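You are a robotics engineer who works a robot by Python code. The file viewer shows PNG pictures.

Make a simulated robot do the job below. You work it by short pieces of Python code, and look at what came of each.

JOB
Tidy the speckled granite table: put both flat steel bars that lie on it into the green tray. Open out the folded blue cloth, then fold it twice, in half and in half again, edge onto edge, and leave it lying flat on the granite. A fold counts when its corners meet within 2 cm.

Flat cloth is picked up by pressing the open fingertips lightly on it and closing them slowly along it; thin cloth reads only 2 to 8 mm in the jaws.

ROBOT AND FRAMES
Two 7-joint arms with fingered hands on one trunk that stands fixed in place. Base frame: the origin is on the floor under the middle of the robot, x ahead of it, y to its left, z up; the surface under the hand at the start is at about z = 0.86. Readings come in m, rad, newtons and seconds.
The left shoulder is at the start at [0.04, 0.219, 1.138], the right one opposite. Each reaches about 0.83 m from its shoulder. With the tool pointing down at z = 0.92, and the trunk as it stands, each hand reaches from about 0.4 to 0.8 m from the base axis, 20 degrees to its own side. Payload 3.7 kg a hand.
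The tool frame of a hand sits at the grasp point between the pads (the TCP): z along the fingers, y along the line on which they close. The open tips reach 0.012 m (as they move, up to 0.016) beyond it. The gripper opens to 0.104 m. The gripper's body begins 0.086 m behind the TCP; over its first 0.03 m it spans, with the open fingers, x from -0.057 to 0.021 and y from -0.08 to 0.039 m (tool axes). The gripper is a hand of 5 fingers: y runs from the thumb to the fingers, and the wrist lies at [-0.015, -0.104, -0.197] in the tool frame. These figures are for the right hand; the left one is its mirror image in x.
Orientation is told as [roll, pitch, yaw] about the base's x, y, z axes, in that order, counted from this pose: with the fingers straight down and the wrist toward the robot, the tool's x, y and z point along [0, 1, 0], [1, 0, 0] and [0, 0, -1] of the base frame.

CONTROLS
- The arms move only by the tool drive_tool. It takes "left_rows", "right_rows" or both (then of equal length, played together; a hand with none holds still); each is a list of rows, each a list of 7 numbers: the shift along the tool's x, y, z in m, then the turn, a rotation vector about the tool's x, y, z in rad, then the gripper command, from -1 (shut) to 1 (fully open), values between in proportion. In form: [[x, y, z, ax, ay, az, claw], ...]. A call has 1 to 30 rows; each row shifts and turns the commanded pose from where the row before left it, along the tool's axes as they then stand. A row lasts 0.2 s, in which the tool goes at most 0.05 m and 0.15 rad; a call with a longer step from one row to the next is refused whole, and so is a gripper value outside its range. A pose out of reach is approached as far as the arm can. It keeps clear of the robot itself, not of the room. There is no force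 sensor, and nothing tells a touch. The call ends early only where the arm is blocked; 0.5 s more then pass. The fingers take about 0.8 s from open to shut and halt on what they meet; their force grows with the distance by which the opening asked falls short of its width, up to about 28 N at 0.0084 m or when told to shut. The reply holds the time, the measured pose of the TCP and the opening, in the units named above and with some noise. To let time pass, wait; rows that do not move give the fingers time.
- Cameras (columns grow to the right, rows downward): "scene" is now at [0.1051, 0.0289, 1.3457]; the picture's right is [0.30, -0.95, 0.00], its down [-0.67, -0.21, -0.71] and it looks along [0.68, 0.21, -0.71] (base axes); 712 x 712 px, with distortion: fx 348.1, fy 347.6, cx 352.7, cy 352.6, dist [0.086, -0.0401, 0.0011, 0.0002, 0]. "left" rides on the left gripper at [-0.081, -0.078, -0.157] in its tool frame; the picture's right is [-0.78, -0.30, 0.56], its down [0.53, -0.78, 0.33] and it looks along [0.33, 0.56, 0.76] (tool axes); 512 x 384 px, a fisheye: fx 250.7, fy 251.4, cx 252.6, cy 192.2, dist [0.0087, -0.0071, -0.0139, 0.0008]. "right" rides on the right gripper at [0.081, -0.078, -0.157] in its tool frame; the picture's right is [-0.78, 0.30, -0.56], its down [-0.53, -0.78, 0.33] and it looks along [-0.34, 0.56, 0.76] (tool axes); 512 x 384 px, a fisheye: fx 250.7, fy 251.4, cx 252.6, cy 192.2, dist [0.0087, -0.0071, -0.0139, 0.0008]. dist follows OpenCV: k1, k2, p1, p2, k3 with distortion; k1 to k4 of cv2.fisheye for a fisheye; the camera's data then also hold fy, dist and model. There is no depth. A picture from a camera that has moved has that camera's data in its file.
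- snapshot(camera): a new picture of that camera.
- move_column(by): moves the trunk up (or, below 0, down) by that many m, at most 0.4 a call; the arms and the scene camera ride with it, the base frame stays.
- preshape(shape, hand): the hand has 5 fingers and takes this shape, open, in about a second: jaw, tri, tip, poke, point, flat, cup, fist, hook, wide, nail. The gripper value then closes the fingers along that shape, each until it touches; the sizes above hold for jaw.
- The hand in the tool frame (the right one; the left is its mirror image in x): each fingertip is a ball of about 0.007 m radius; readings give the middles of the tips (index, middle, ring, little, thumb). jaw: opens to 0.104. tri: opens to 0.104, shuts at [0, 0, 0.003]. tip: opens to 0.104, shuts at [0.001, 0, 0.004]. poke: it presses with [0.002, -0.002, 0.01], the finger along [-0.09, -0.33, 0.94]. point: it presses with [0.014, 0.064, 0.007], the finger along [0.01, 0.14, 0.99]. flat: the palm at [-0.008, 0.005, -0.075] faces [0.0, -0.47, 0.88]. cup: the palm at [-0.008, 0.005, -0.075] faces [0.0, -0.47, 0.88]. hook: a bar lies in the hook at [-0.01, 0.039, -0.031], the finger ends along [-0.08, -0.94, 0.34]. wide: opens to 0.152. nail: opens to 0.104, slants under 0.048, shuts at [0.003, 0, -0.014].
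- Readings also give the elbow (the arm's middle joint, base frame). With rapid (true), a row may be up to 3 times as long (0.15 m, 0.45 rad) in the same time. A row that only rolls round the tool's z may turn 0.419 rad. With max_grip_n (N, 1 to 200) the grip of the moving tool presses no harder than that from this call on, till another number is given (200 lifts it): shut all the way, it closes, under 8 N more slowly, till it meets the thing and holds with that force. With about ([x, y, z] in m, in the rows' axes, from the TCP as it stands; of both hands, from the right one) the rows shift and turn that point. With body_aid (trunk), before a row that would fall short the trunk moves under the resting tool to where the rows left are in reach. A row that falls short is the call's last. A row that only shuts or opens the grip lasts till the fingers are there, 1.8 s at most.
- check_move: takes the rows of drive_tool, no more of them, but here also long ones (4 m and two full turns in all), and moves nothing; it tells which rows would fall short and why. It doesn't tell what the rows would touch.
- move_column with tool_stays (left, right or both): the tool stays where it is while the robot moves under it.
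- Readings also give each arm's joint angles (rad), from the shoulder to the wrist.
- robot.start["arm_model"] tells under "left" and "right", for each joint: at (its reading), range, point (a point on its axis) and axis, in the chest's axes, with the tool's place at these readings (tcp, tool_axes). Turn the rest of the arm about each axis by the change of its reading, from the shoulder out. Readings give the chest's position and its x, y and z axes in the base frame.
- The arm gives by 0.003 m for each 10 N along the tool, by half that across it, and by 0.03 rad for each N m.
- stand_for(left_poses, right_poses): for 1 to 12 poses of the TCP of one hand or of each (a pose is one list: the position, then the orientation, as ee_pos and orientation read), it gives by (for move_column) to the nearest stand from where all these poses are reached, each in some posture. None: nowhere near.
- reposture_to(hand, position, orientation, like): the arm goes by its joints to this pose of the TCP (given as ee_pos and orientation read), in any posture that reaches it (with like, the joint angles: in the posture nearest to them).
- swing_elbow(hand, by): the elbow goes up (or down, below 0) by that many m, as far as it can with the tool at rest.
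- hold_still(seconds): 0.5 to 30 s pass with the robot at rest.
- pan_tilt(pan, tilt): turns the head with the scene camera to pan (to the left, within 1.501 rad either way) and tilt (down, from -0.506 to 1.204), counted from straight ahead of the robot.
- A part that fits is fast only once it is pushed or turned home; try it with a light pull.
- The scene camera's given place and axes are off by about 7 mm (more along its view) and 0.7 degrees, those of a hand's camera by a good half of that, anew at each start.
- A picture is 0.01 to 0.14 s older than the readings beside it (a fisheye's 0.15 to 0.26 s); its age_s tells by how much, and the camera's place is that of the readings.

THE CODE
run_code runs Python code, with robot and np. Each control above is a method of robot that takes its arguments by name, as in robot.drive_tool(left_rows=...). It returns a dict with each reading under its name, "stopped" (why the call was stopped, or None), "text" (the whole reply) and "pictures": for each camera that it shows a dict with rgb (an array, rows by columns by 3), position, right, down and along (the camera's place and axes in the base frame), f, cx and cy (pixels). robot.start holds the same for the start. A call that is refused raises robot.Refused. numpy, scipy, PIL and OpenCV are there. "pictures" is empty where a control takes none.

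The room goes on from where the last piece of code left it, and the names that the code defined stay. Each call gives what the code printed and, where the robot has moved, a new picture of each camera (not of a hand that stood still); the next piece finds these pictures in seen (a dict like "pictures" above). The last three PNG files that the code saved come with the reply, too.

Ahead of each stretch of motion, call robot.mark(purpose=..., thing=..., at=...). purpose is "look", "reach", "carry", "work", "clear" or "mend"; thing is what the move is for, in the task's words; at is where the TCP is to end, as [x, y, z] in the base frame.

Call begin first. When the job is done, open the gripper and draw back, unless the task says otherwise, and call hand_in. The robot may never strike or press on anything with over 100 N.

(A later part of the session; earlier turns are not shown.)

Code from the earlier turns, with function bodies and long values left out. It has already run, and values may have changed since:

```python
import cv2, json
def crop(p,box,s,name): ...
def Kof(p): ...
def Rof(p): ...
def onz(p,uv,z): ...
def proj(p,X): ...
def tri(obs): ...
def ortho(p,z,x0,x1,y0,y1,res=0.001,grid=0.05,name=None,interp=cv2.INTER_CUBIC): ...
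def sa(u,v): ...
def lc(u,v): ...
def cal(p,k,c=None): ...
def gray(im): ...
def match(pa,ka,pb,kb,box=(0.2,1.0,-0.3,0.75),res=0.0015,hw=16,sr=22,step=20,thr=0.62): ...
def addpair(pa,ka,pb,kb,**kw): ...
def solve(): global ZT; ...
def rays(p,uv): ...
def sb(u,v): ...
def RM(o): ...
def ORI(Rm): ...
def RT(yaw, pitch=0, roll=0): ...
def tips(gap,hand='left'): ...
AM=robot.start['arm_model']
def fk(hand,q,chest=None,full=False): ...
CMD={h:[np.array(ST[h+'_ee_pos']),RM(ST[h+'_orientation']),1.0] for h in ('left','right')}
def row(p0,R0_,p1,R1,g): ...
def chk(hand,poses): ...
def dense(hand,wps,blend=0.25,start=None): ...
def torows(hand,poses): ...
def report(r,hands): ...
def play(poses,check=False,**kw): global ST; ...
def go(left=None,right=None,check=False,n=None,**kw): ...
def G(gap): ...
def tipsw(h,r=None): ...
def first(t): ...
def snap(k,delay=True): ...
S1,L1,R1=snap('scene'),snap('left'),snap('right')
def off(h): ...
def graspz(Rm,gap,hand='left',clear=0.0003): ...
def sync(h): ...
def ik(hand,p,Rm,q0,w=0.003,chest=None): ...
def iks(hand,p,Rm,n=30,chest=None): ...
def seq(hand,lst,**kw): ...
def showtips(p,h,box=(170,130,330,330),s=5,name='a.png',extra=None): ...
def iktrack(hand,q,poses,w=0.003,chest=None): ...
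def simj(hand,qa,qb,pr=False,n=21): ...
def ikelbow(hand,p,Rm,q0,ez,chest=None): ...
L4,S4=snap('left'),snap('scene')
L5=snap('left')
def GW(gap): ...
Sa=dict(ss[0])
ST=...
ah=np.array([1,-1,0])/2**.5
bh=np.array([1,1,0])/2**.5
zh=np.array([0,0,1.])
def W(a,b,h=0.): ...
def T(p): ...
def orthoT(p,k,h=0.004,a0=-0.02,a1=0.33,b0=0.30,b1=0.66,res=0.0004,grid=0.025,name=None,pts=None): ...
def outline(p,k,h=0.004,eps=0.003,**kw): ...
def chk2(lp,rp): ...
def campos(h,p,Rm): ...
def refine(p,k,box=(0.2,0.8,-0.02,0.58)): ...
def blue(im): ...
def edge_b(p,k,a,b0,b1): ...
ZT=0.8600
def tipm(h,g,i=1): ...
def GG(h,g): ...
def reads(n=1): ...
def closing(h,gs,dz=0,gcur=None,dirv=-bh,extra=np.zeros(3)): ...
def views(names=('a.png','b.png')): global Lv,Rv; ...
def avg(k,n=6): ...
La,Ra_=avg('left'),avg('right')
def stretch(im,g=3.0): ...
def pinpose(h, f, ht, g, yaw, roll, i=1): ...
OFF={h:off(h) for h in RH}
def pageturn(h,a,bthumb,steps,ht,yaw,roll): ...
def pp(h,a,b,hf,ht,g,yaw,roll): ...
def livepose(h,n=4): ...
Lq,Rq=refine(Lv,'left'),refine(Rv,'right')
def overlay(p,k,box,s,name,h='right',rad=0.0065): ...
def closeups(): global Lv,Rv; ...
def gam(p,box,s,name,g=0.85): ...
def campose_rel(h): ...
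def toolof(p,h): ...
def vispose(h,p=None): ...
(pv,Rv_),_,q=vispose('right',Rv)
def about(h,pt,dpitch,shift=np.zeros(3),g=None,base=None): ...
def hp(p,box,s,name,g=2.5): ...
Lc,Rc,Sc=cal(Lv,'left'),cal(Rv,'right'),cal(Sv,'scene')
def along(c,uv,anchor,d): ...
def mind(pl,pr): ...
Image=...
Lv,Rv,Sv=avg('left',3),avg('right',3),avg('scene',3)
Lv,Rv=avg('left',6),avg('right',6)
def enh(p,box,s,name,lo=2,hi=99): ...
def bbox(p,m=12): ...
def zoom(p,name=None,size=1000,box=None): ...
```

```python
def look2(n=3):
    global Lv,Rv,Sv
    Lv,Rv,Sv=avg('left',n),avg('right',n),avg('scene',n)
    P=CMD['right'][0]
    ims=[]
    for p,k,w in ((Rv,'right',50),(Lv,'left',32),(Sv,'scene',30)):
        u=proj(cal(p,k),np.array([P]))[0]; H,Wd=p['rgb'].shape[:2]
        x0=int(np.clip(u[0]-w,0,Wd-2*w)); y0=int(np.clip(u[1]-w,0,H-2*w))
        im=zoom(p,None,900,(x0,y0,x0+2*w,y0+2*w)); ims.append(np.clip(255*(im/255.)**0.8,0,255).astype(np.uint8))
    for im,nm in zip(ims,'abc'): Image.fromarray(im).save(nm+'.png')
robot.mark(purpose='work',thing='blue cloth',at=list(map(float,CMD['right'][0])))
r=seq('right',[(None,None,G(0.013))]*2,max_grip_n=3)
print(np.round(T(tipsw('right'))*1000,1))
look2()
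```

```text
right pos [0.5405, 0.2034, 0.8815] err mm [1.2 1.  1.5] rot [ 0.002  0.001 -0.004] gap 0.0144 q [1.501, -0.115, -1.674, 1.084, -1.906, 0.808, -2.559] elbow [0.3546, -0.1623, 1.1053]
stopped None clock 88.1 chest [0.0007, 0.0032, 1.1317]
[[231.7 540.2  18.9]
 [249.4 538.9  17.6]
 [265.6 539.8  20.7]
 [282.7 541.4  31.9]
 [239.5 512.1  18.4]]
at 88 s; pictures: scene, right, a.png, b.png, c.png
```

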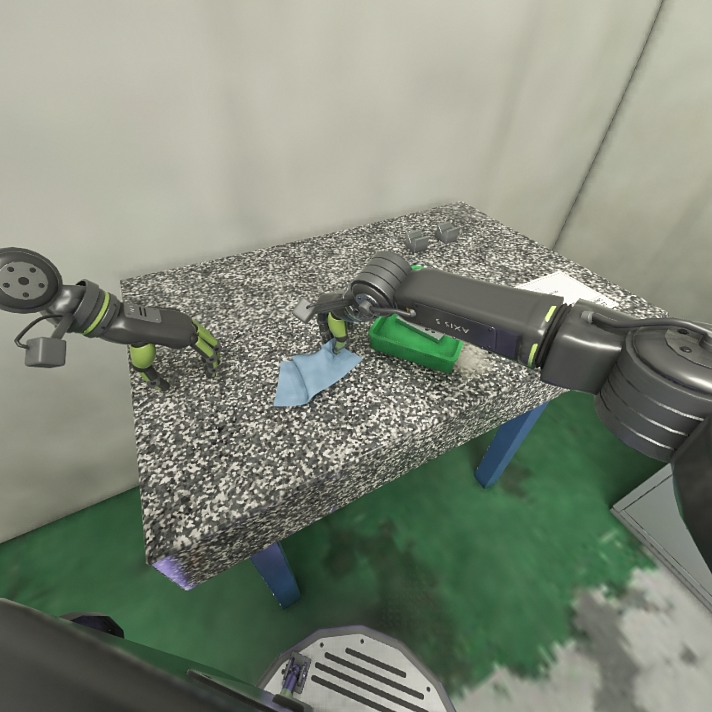

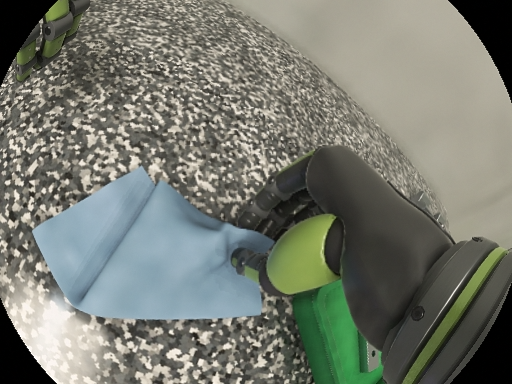

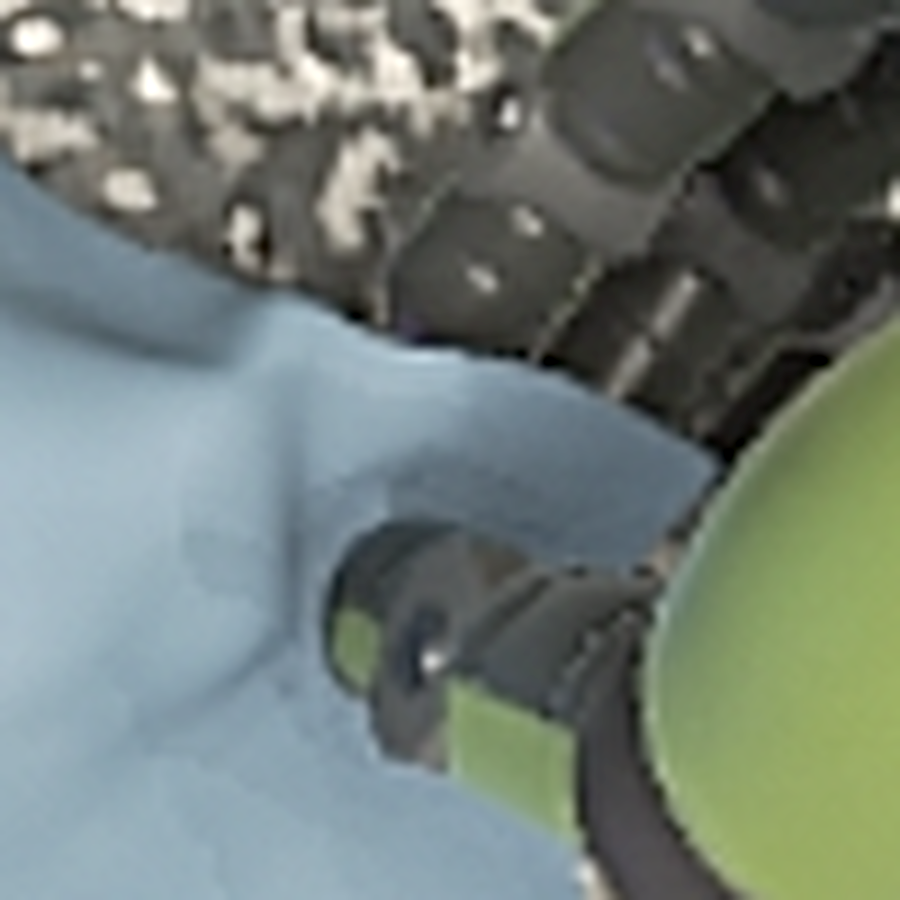

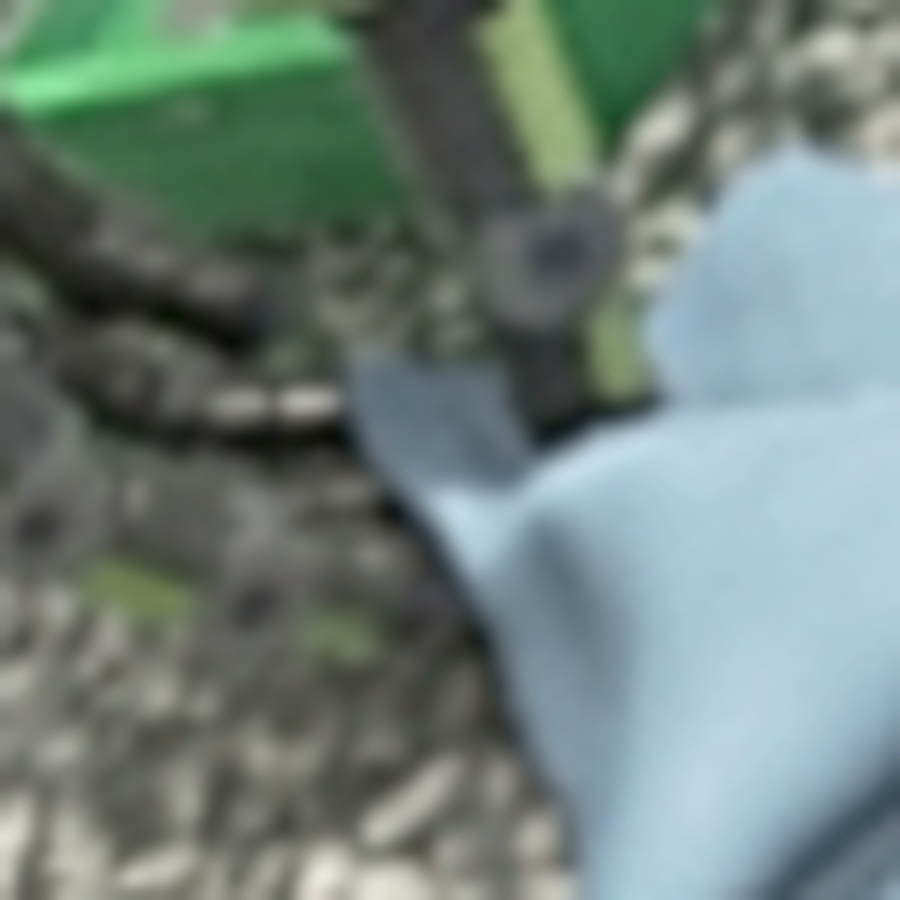

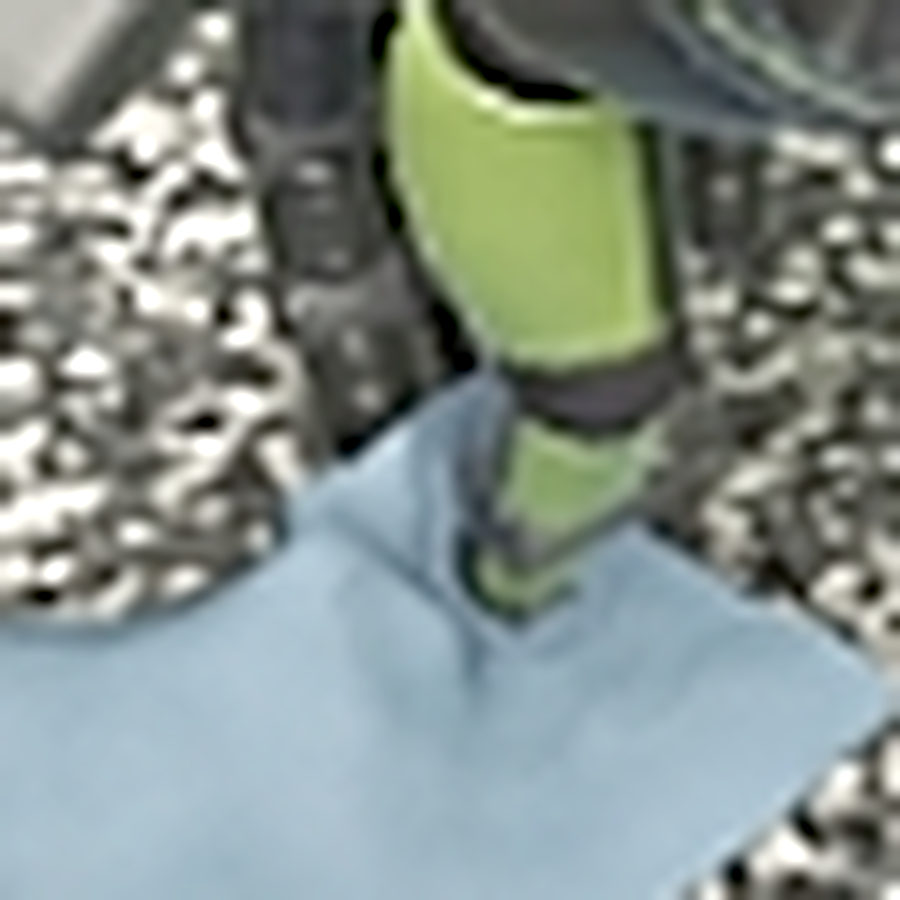

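```python
print(np.round(np.array(ST['left_fingertips']),4))
tl=np.array(ST['left_fingertips'])
def lpin(a,b,h,yaw,pitch=0,roll=0):
    Rm=RT(yaw,pitch,roll); m=(tl[0]+tl[1])/2
    return (W(a,b,h)-Rm@m-OFF['left'],Rm)
A1=lpin(0.136,0.504,0.022,-58); A2=lpin(0.136,0.504,0.007,-58); A3=lpin(0.085,0.503,0.007,-45); A4=lpin(0.050,0.503,0.007,-33)
for A in (A1,A2,A3,A4): print(np.round(T(A[0]),3))
Rp0=CMD['right'][0].copy(); Rr0=CMD['right'][1].copy()
lw=[(A1[0],A1[1],None,0.03),(A2[0],A2[1],None,0.01),(A3[0],A3[1],None,0.015),(A4[0],A4[1],None,0.015)]
rw=[(Rp0,Rr0,None),(Rp0,Rr0,None),(Rp0,RT(35,3,-3),None),(W(0.21,0.53,0.021),RT(10,3,0),None),(W(0.205,0.53,0.021),RT(-35,5,0),None),(W(0.235,0.535,0.021),RT(-35,5,0),None)]
Lp=[(w[0],w[1],CMD['left'][2]) for w in lw]+[(A4[0],A4[1],CMD['left'][2])]*2; Rp=[(w[0],w[1],-1) for w in rw]
print(robot.check_move(left_rows=torows('left',Lp),right_rows=torows('right',Rp))['text'])
for x,y in zip(Lp,Rp): print(round(mind([x],[y]),3),end=' ')
```

```text
[[-0.0051  0.0321  0.0039]
 [ 0.0115  0.0318  0.0043]
 [ 0.0284  0.0322  0.0002]
 [ 0.0417  0.0346 -0.0124]
 [ 0.0008 -0.033   0.0031]]
[0.106 0.508 0.025]
[0.106 0.508 0.01 ]
[0.055 0.5   0.01 ]
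[0.021 0.493 0.01 ]
right hand would fall short: row 5, 6 (row 5: joint 2 at its end (1 is at the shoulder); short by 0.004 m and 0.663 rad; no clear posture reaches the last pose from here; it does with the tool turned by [0.506, 0.087, 0.035] rad about the base axes; with body_aid the robot looks for a place from which the rows are in reach)
left fingertips at the last pose, as now bent (base frame): [[0.387, 0.313, 0.867], [0.396, 0.327, 0.867], [0.406, 0.341, 0.871], [0.416, 0.351, 0.883], [0.336, 0.353, 0.867]]
right fingertips at the last pose, as now bent (base frame): [[0.56, 0.209, 0.881], [0.549, 0.196, 0.88], [0.541, 0.182, 0.884], [0.532, 0.169, 0.897], [0.533, 0.221, 0.879]]
0.113 0.111 0.129 0.097 0.117 0.134
at 88 s; pictures: scene
```

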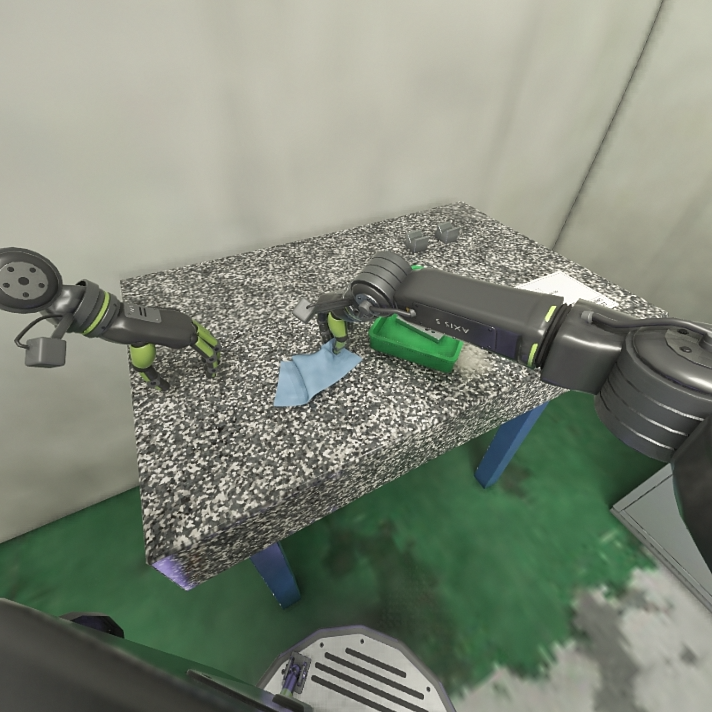

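```python
for h in ('left','right'):
    print(h,[np.round(j['range'],2).tolist() for j in robot.start['arm_model'][h]['joints']] if 'joints' in robot.start['arm_model'][h] else robot.start['arm_model'][h].keys())
def okR(p,Rm,h='right'):
    p0,R0_,g=CMD[h]; t=robot.check_move(**{h+'_rows':[row(p0,R0_,np.array(p),Rm,g)]})['text']
    return 'every row is in reach' in t
for (a,b) in [(0.21,0.53),(0.24,0.52),(0.21,0.49),(0.24,0.48),(0.24,0.45),(0.27,0.44),(0.27,0.40)]:
    print(a,b,[ (y,okR(W(a,b,0.021),RT(y,3,0))) for y in (10,0,-10,-20,-30,-40)])
```

```text
left dict_keys(['at', 'range', 'point', 'axis', 'slides', 'tcp', 'tool_axes'])
right dict_keys(['at', 'range', 'point', 'axis', 'slides', 'tcp', 'tool_axes'])
0.21 0.53 [(10, True), (0, True), (-10, False), (-20, False), (-30, False), (-40, False)]
0.24 0.52 [(10, True), (0, True), (-10, True), (-20, False), (-30, False), (-40, False)]
0.21 0.49 [(10, True), (0, True), (-10, True), (-20, False), (-30, False), (-40, False)]
0.24 0.48 [(10, True), (0, True), (-10, True), (-20, True), (-30, True), (-40, False)]
0.24 0.45 [(10, True), (0, True), (-10, True), (-20, True), (-30, True), (-40, True)]
0.27 0.44 [(10, True), (0, True), (-10, True), (-20, True), (-30, True), (-40, True)]
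0.27 0.4 [(10, True), (0, True), (-10, True), (-20, True), (-30, True), (-40, True)]
at 88 s; pictures: scene
```

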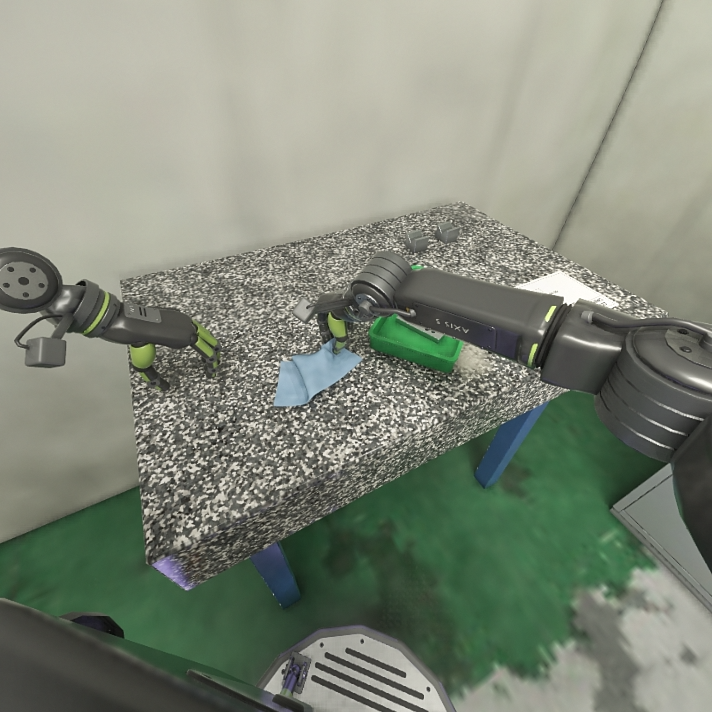

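```python
print(np.round(AM['left']['range'],2).tolist(),np.round(AM['right']['range'],2).tolist())
for (a,b) in [(0.07,0.46),(0.075,0.44),(0.08,0.425),(0.10,0.42),(0.11,0.40)]:
    print(a,b,[ (y,okR(*lpin(a,b,0.007,y),h='left')) for y in (-20,-30,-40,-50,-60,-70)])
for (a,b) in [(0.23,0.48),(0.235,0.49),(0.255,0.495),(0.25,0.51)]:
    print(a,b,[ (y,okR(W(a,b,0.021),RT(y,3,0))) for y in (-10,-15,-20,-25,-30)])
```

```text
[[-1.15, 2.97], [-0.4, 2.57], [-2.57, 2.57], [0.03, 2.51], [-2.86, 2.86], [-2.01, 2.01], [-3.0, 3.0]] [[-1.15, 2.97], [-0.4, 2.57], [-2.57, 2.57], [0.03, 2.51], [-2.86, 2.86], [-2.01, 2.01], [-3.0, 3.0]]
0.07 0.46 [(-20, True), (-30, True), (-40, True), (-50, True), (-60, True), (-70, True)]
0.075 0.44 [(-20, True), (-30, True), (-40, True), (-50, True), (-60, True), (-70, True)]
0.08 0.425 [(-20, False), (-30, True), (-40, True), (-50, True), (-60, True), (-70, True)]
0.1 0.42 [(-20, False), (-30, True), (-40, True), (-50, True), (-60, True), (-70, True)]
0.11 0.4 [(-20, False), (-30, True), (-40, True), (-50, True), (-60, True), (-70, True)]
0.23 0.48 [(-10, True), (-15, True), (-20, True), (-25, True), (-30, False)]
0.235 0.49 [(-10, True), (-15, True), (-20, True), (-25, False), (-30, False)]
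0.255 0.495 [(-10, True), (-15, True), (-20, True), (-25, True), (-30, False)]
0.25 0.51 [(-10, True), (-15, True), (-20, False), (-25, False), (-30, False)]
at 88 s; pictures: scene
```

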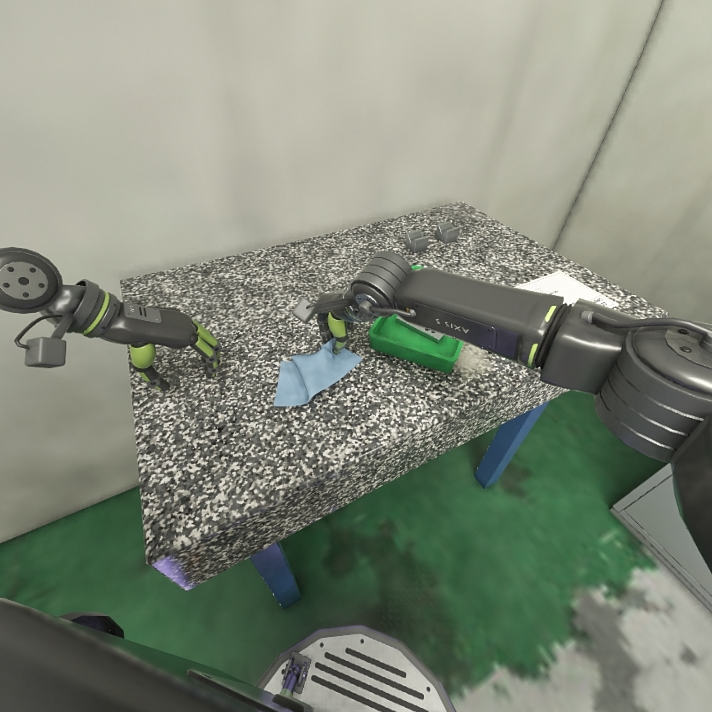

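```python
A1=lpin(0.135,0.503,0.022,-68); A2=lpin(0.136,0.503,0.007,-68)
lw=[(A1[0],A1[1],None,0.03),(A2[0],A2[1],None,0.008)]
n,fl=dense('left',lw); pl=fl(n); pr=[(CMD['right'][0],CMD['right'][1],-1.0)]*n
play({'left':pl,'right':pr},check=True); print(mind(pl,pr))
robot.mark(purpose='reach',thing='blue cloth',at=list(map(float,A2[0])))
r=play({'left':pl,'right':pr},max_grip_n=10)
reads(); look2()
```

```text
7 rows: every row is in reach
left fingertips at the last pose, as now bent (base frame): [[0.444, 0.256, 0.866], [0.46, 0.263, 0.866], [0.476, 0.269, 0.871], [0.49, 0.271, 0.883], [0.426, 0.319, 0.868]]
right fingertips at the last pose, as now bent (base frame): [[0.545, 0.217, 0.879], [0.556, 0.205, 0.879], [0.568, 0.194, 0.882], [0.581, 0.183, 0.893], [0.529, 0.193, 0.879]]
0.10746088382136802
left pos [0.4382, 0.2876, 0.8732] err mm [0.1 0.9 3.4] rot [-0.001  0.001  0.003] gap 0.0493 q [0.909, 1.222, -0.949, 1.798, 1.798, -1.117, -0.777] elbow [0.1473, 0.5121, 1.0648]
right pos [0.5403, 0.2033, 0.8819] err mm [1.  0.9 1.9] rot [ 0.001  0.001 -0.006] gap 0.0 q [1.501, -0.115, -1.676, 1.086, -1.908, 0.81, -2.555] elbow [0.3546, -0.1623, 1.1053]
stopped None clock 89.7 chest [0.0009, 0.0027, 1.1317]
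left gap 0.0493 
 [[134.0964 496.0538   9.3372]
 [139.778  511.3473   9.0202]
 [147.189  526.8936  13.0038]
 [ 76.3895 526.7596  10.0662]]
right gap 0.0 
 [[230.4632 530.8917  17.4735]
 [248.7584 529.197   17.0022]
 [265.0252 525.1355  19.9257]
 [237.2168 516.7344  17.3712]]
at 90 s; pictures: scene, right, left, a.png, b.png, c.png
```

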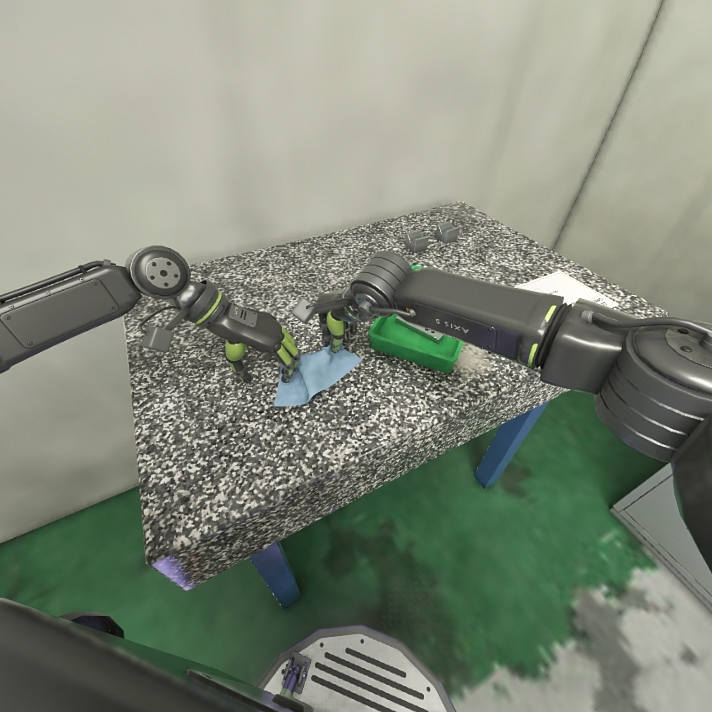

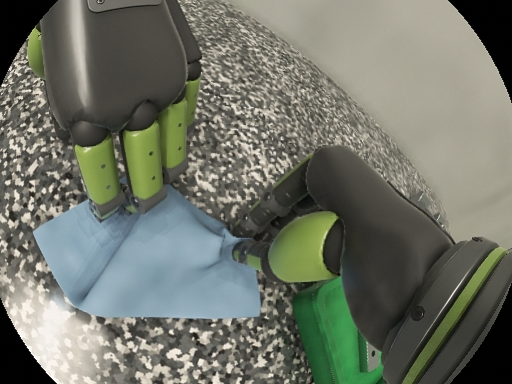

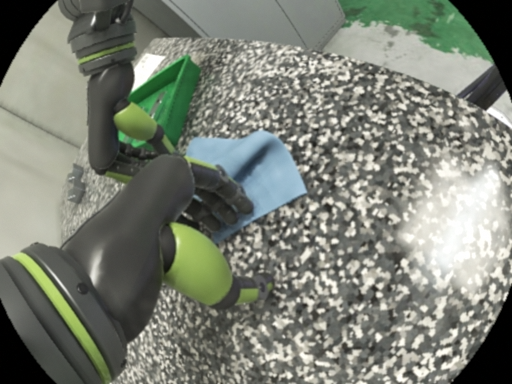

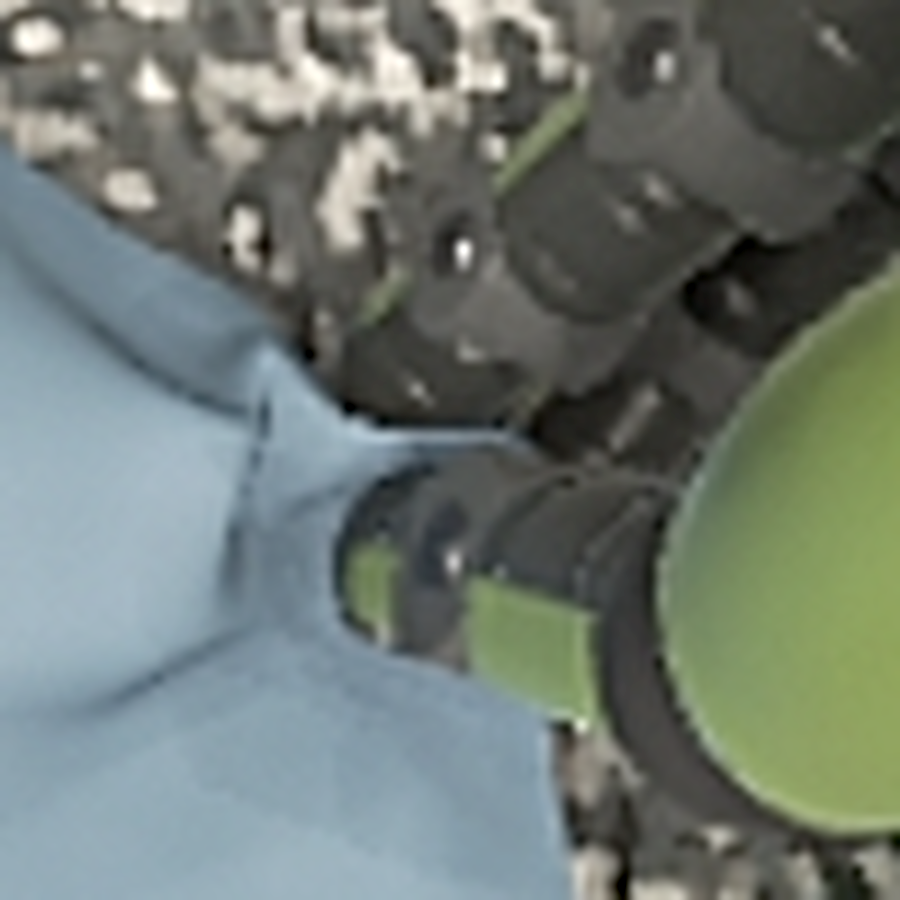

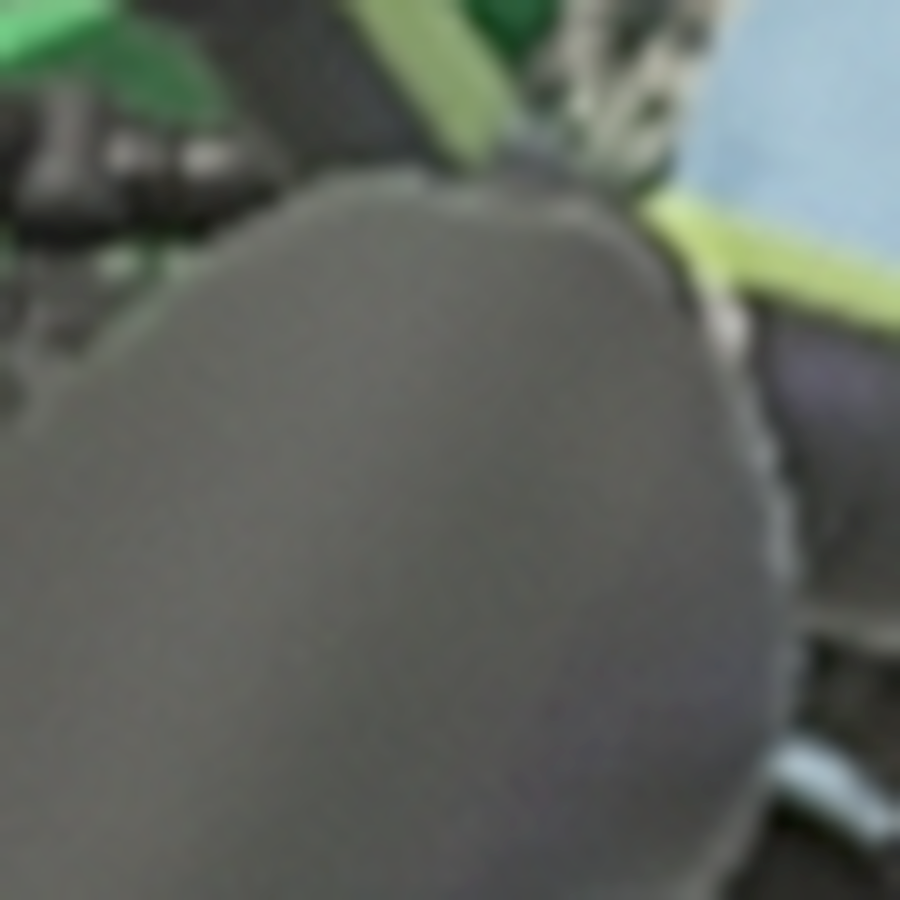

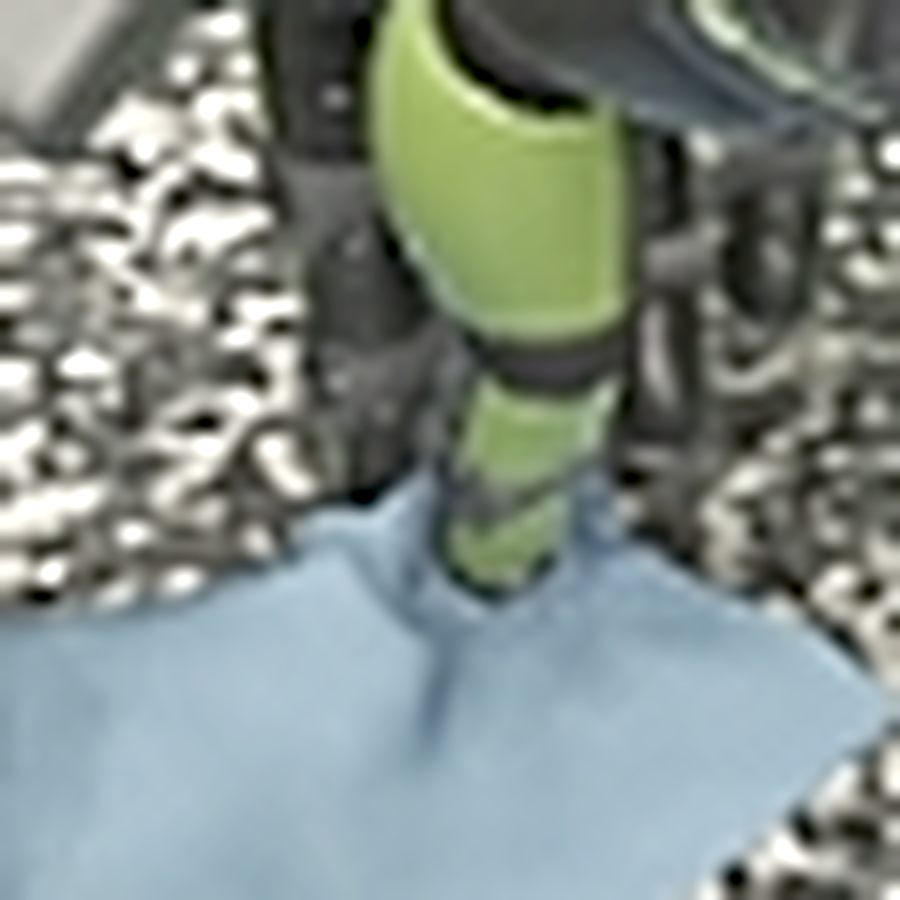

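```python
Lv=avg('left',8); Rv=avg('right',8)
zoom(Lv,'a.png',1200,(200,115,320,250)); zoom(Rv,'b.png',1200,(20,170,200,330))
print([ (snap('right') and robot.snapshot(camera='right').get('right_finger_gap')) for i in range(3)])
print(np.round(np.array(ST['right_fingertips'])*1000,1))
```

```text
[None, None, None]
[[  7.6   4.8   5.1]
 [-10.7   3.2   4.5]
 [-26.8  -0.6   0.5]
 [-43.3   1.2 -13.8]
 [  0.8  -9.3   4.1]]
at 90 s; pictures: a.png, b.png
```

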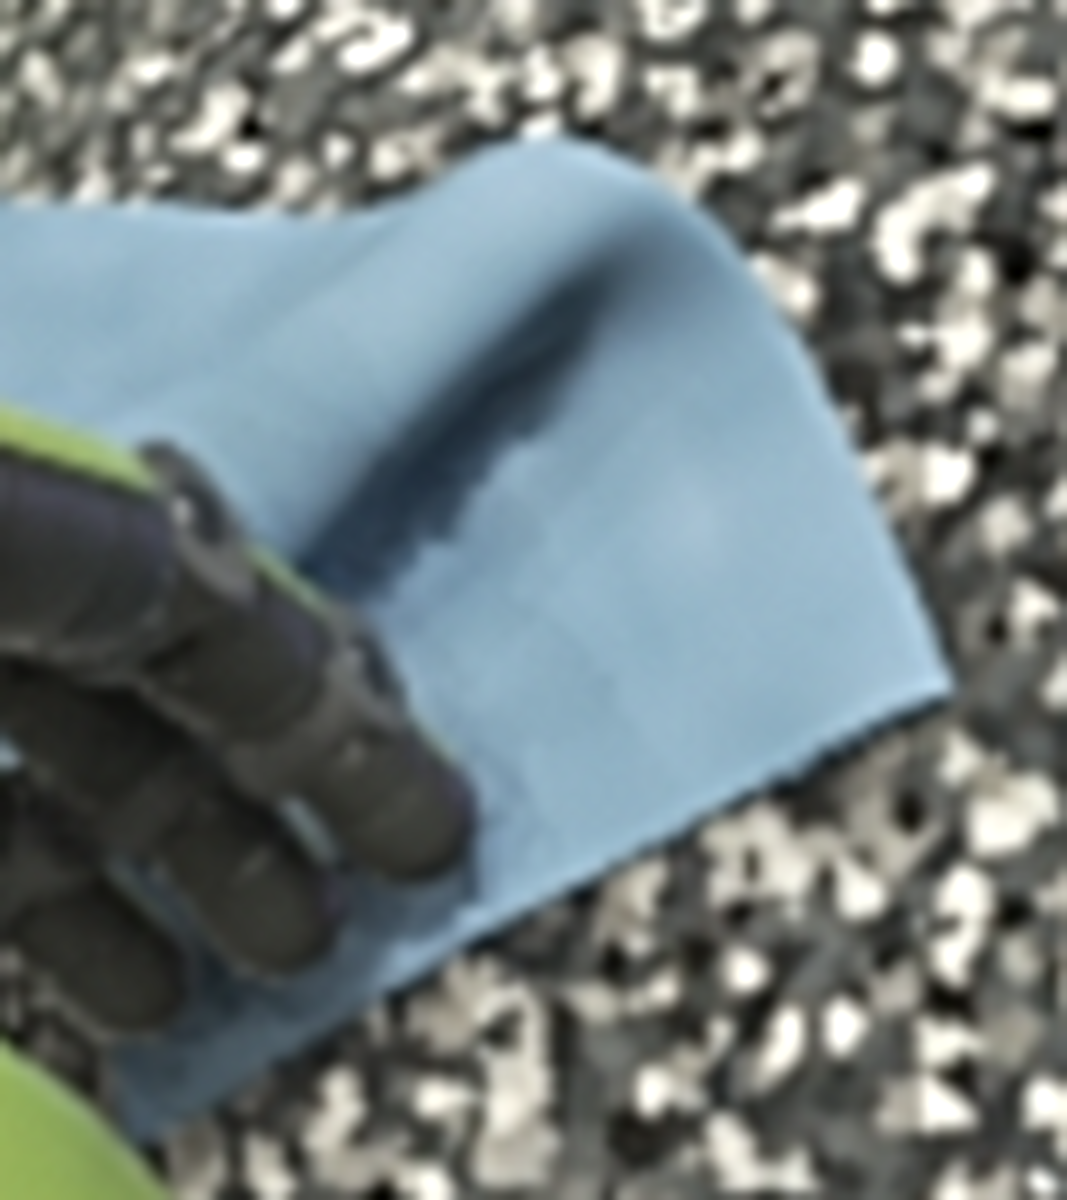

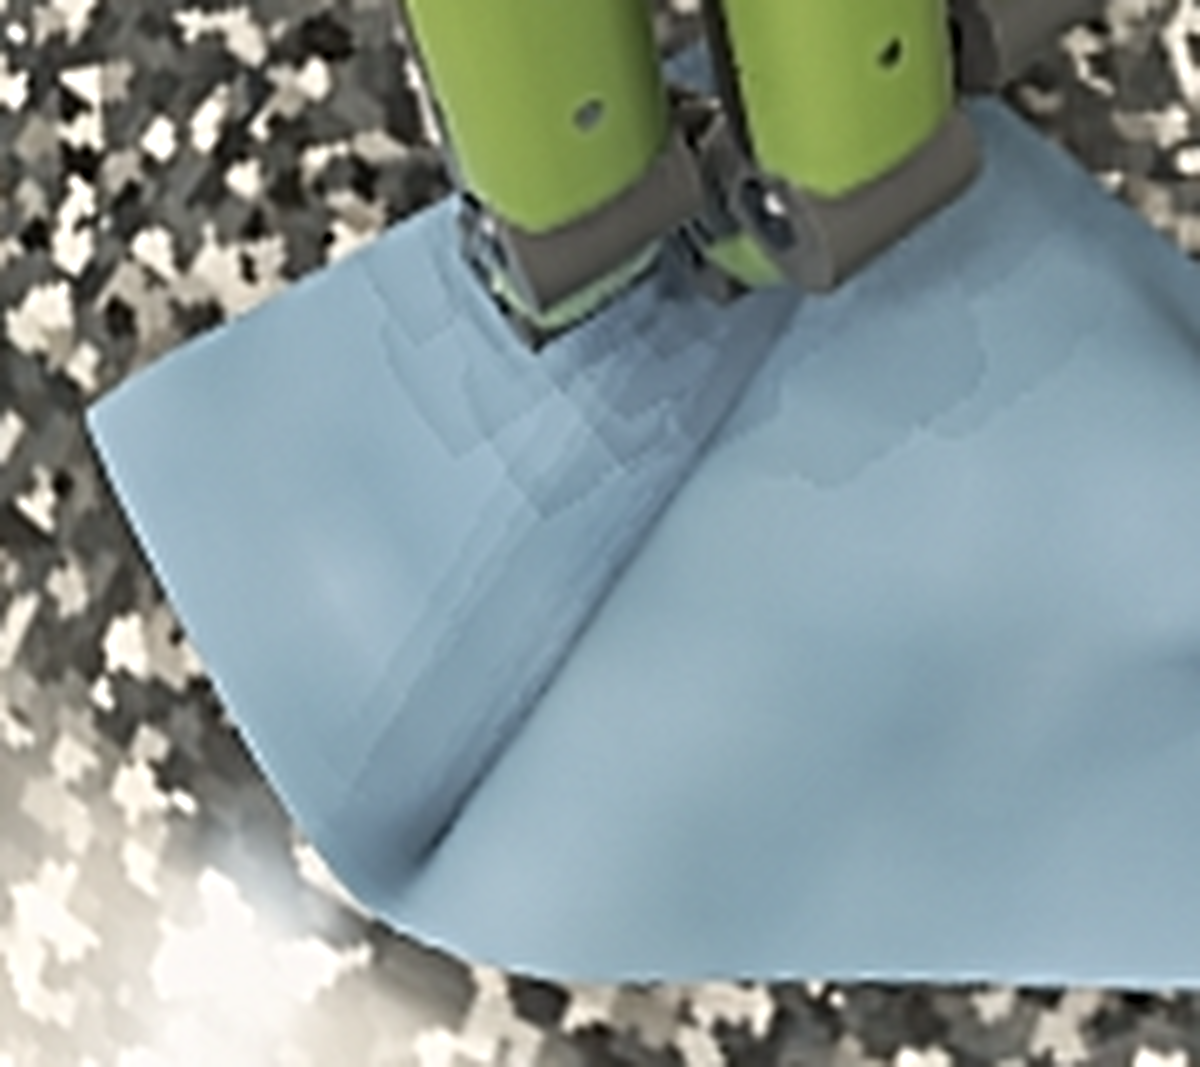

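```python
def strip(p,k,A,B,h=0.003,w=0.012,res=0.0001,ext=0.008):
    q=cal(p,k); A=np.array(A);B=np.array(B); d=(B-A)/np.linalg.norm(B-A); n=np.array([-d[1],d[0]])
    s=np.arange(-ext,np.linalg.norm(B-A)+ext,res); t=np.arange(-w,w,res); T_,S_=np.meshgrid(t,s,indexing='ij')
    ab=A+S_.reshape(-1,1)*d+T_.reshape(-1,1)*n; X=ab[:,:1]*ah+ab[:,1:]*bh+(ZT+h)*zh
    uv=proj(q,X).astype(np.float32).reshape(S_.shape+(2,)); return cv2.remap(q['rgb'],uv[...,0],uv[...,1],cv2.INTER_CUBIC)
def blue(im): 
    a=im.astype(np.float32); r=(a[...,2]-a[...,0])/(a.sum(2)/3+8); return np.repeat(np.clip(r*500+60,0,255).astype(np.uint8)[...,None],3,2)
s1=strip(L4,'left',(0.051,0.4),(0.051,0.5)); s2=strip(Lv,'left',(0.101,0.455),(0.1445,0.545))
w=min(s1.shape[1],s2.shape[1]); Image.fromarray(np.vstack([s1[:,:w],blue(s1)[:,:w],s2[:,:w],blue(s2)[:,:w]])).save('a.png')
```

```text
at 90 s; pictures: a.png
```

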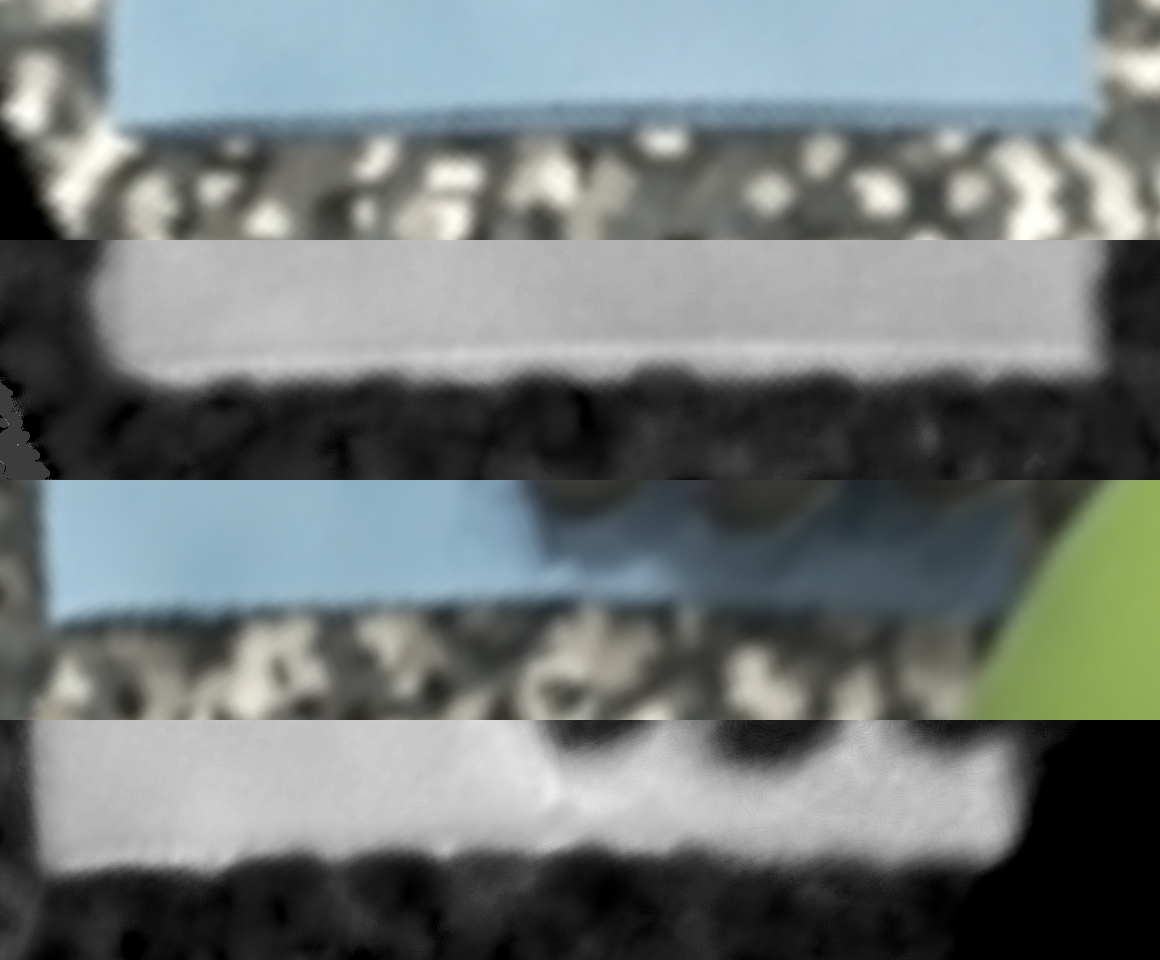

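```python
A3=lpin(0.105,0.504,0.0072,-56); A4=lpin(0.076,0.503,0.0072,-44); A5=lpin(0.076,0.503,0.018,-44)
lw=[(A3[0],A3[1],None,0.012),(A4[0],A4[1],None,0.012)]
n,fl=dense('left',lw); pl=fl(n)+[(A4[0],A4[1],CMD['left'][2]),(A5[0],A5[1],CMD['left'][2])]
play({'left':pl},check=True)
robot.mark(purpose='mend',thing='blue cloth: pull the wave out',at=list(map(float,A5[0])))
r=play({'left':pl}); reads()
Lv,Rv=avg('left',6),avg('right',6)
orthoT(Rv,'right',0.003,0.02,0.32,0.39,0.59,0.00025,name='a.png'); zoom(Lv,'b.png',1200,(190,60,340,260))
```

```text
9 rows: every row is in reach
left fingertips at the last pose, as now bent (base frame): [[0.404, 0.296, 0.877], [0.415, 0.308, 0.877], [0.428, 0.32, 0.882], [0.44, 0.328, 0.894], [0.362, 0.345, 0.878]]
left pos [0.3841, 0.3228, 0.8817] err mm [-1.3  2.2  0.9] rot [ 0.003 -0.001 -0.004] gap 0.0493 q [0.782, 1.564, -0.96, 2.107, 1.66, -0.794, -0.312] elbow [0.0608, 0.5337, 1.1309]
stopped None clock 91.9 chest [0.0007, 0.003, 1.1316]
left gap 0.0493 
 [[ 75.507  495.196   17.7526]
 [ 75.1923 511.1943  17.4007]
 [ 75.1621 528.6831  21.553 ]
 [ 10.3347 500.2208  18.6354]]
right gap 0.0 
 [[230.3116 531.0174  17.0735]
 [248.6102 529.3593  16.6022]
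 [264.8851 525.3304  19.5257]
 [237.0935 516.8737  16.9712]]
at 92 s; pictures: scene, left, a.png, b.png
```

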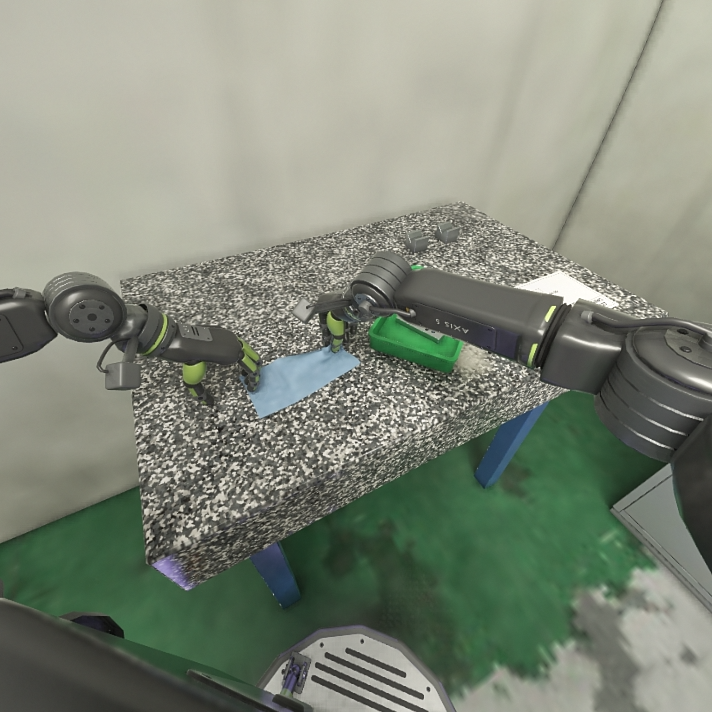

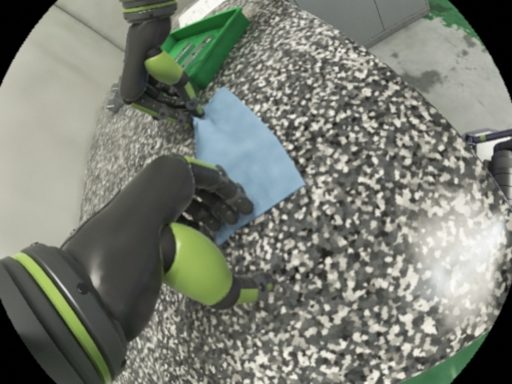

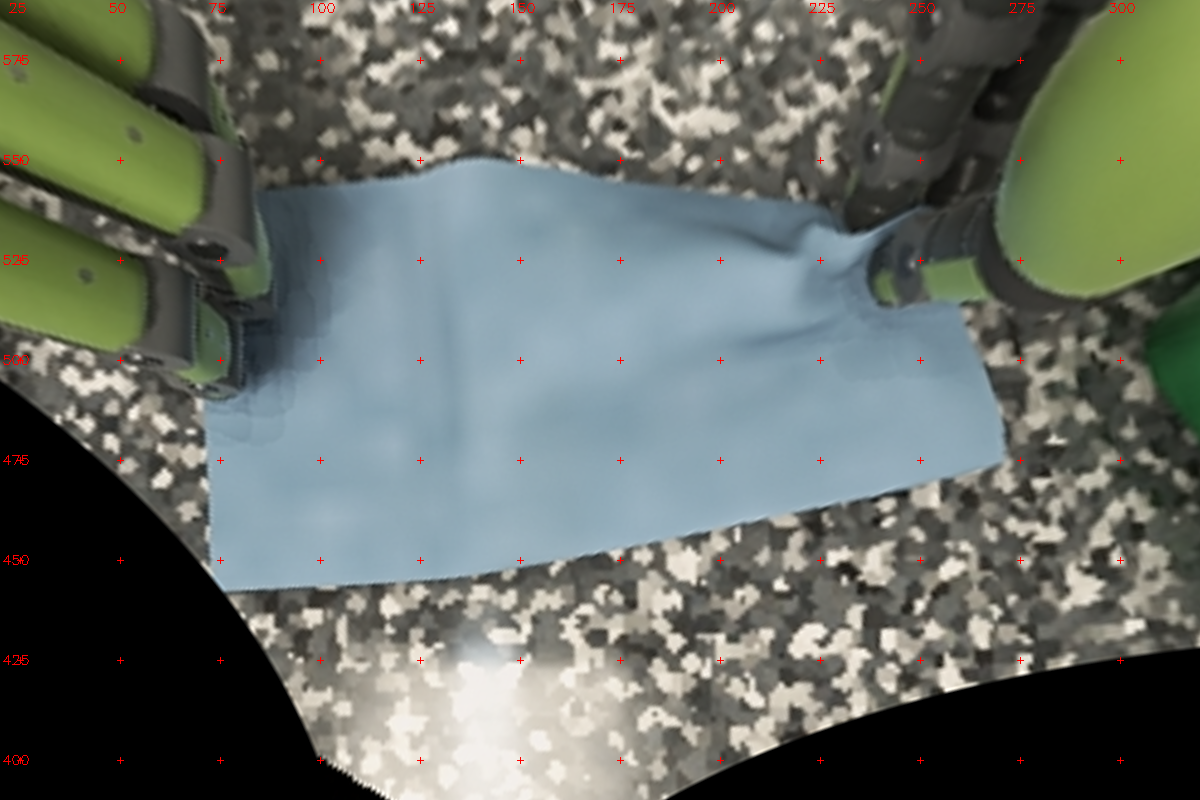

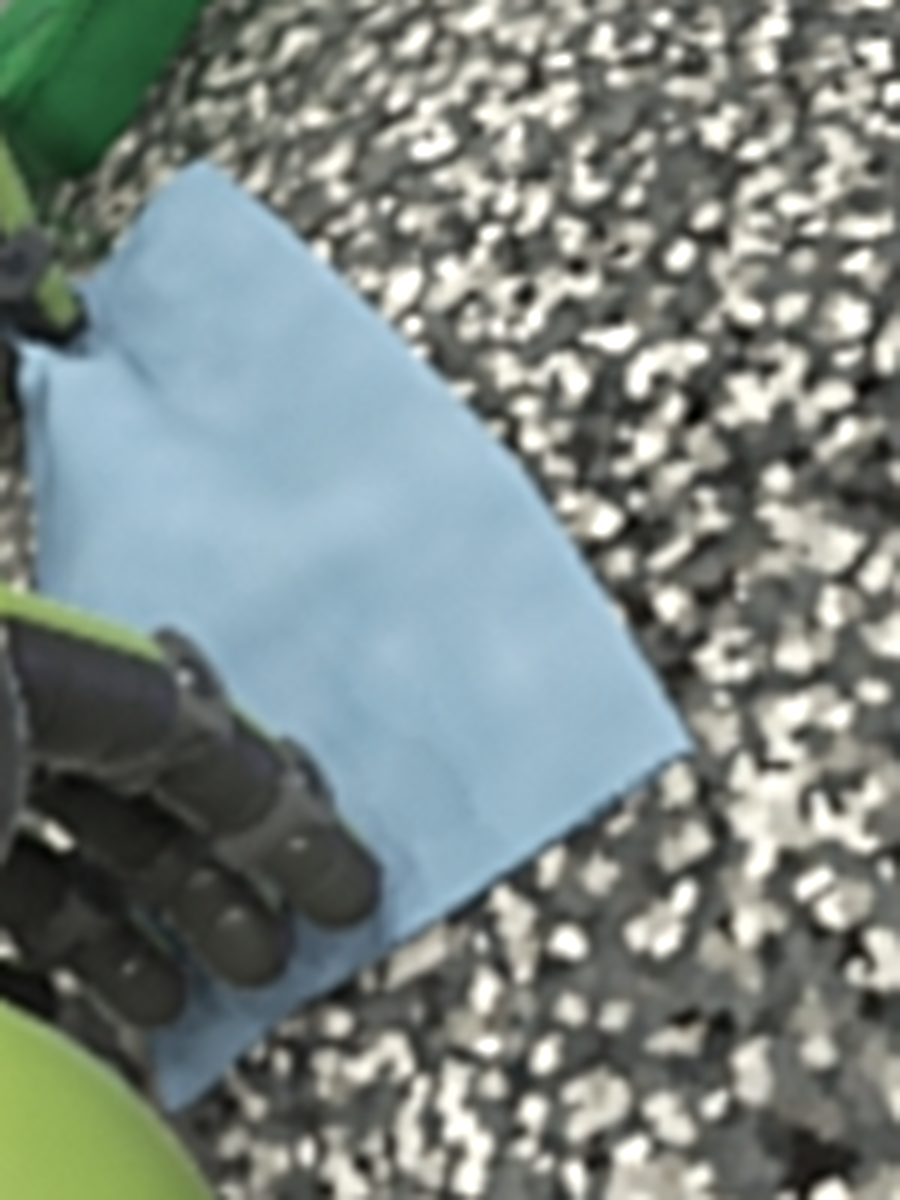

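```python
def at(p,k,u,v,h): return T(onz(cal(p,k),np.array([[u,v]],float),ZT+h))
for u,v in [(170,1108),(415,935),(690,750)]:
    print(np.round(at(Lv,'left',190+u/6-0.42,60+v/6-0.42,0.003),4))
def lth(a,b,h,yaw=-44,pitch=15,roll=0,tip=None):
    Rm=RT(yaw,pitch,roll); m=np.array([0.0008,-0.033,0.0031]) if tip is None else tip
    return (W(a,b,h)-Rm@m-OFF['left'],Rm)
print(OFF,off('left'))
B1=lth(0.050,0.527,0.018); B2=lth(0.057,0.527,0.0105); B3=lth(0.09,0.527,0.0105)
print(first(chk('left',[B1,B2,B3])['text']), mind([B3],[CMD['right']]))
```

```text
[[0.0689 0.5413 0.003 ]]
[[0.0724 0.4907 0.003 ]]
[[0.0739 0.4423 0.003 ]]
{'left': array([-0.0012,  0.0012,  0.0013]), 'right': array([0.0002, 0.0005, 0.002 ])} [-0.0013  0.0022  0.0009]
every row is in reach 0.11543958277668856
at 92 s; pictures: scene
```

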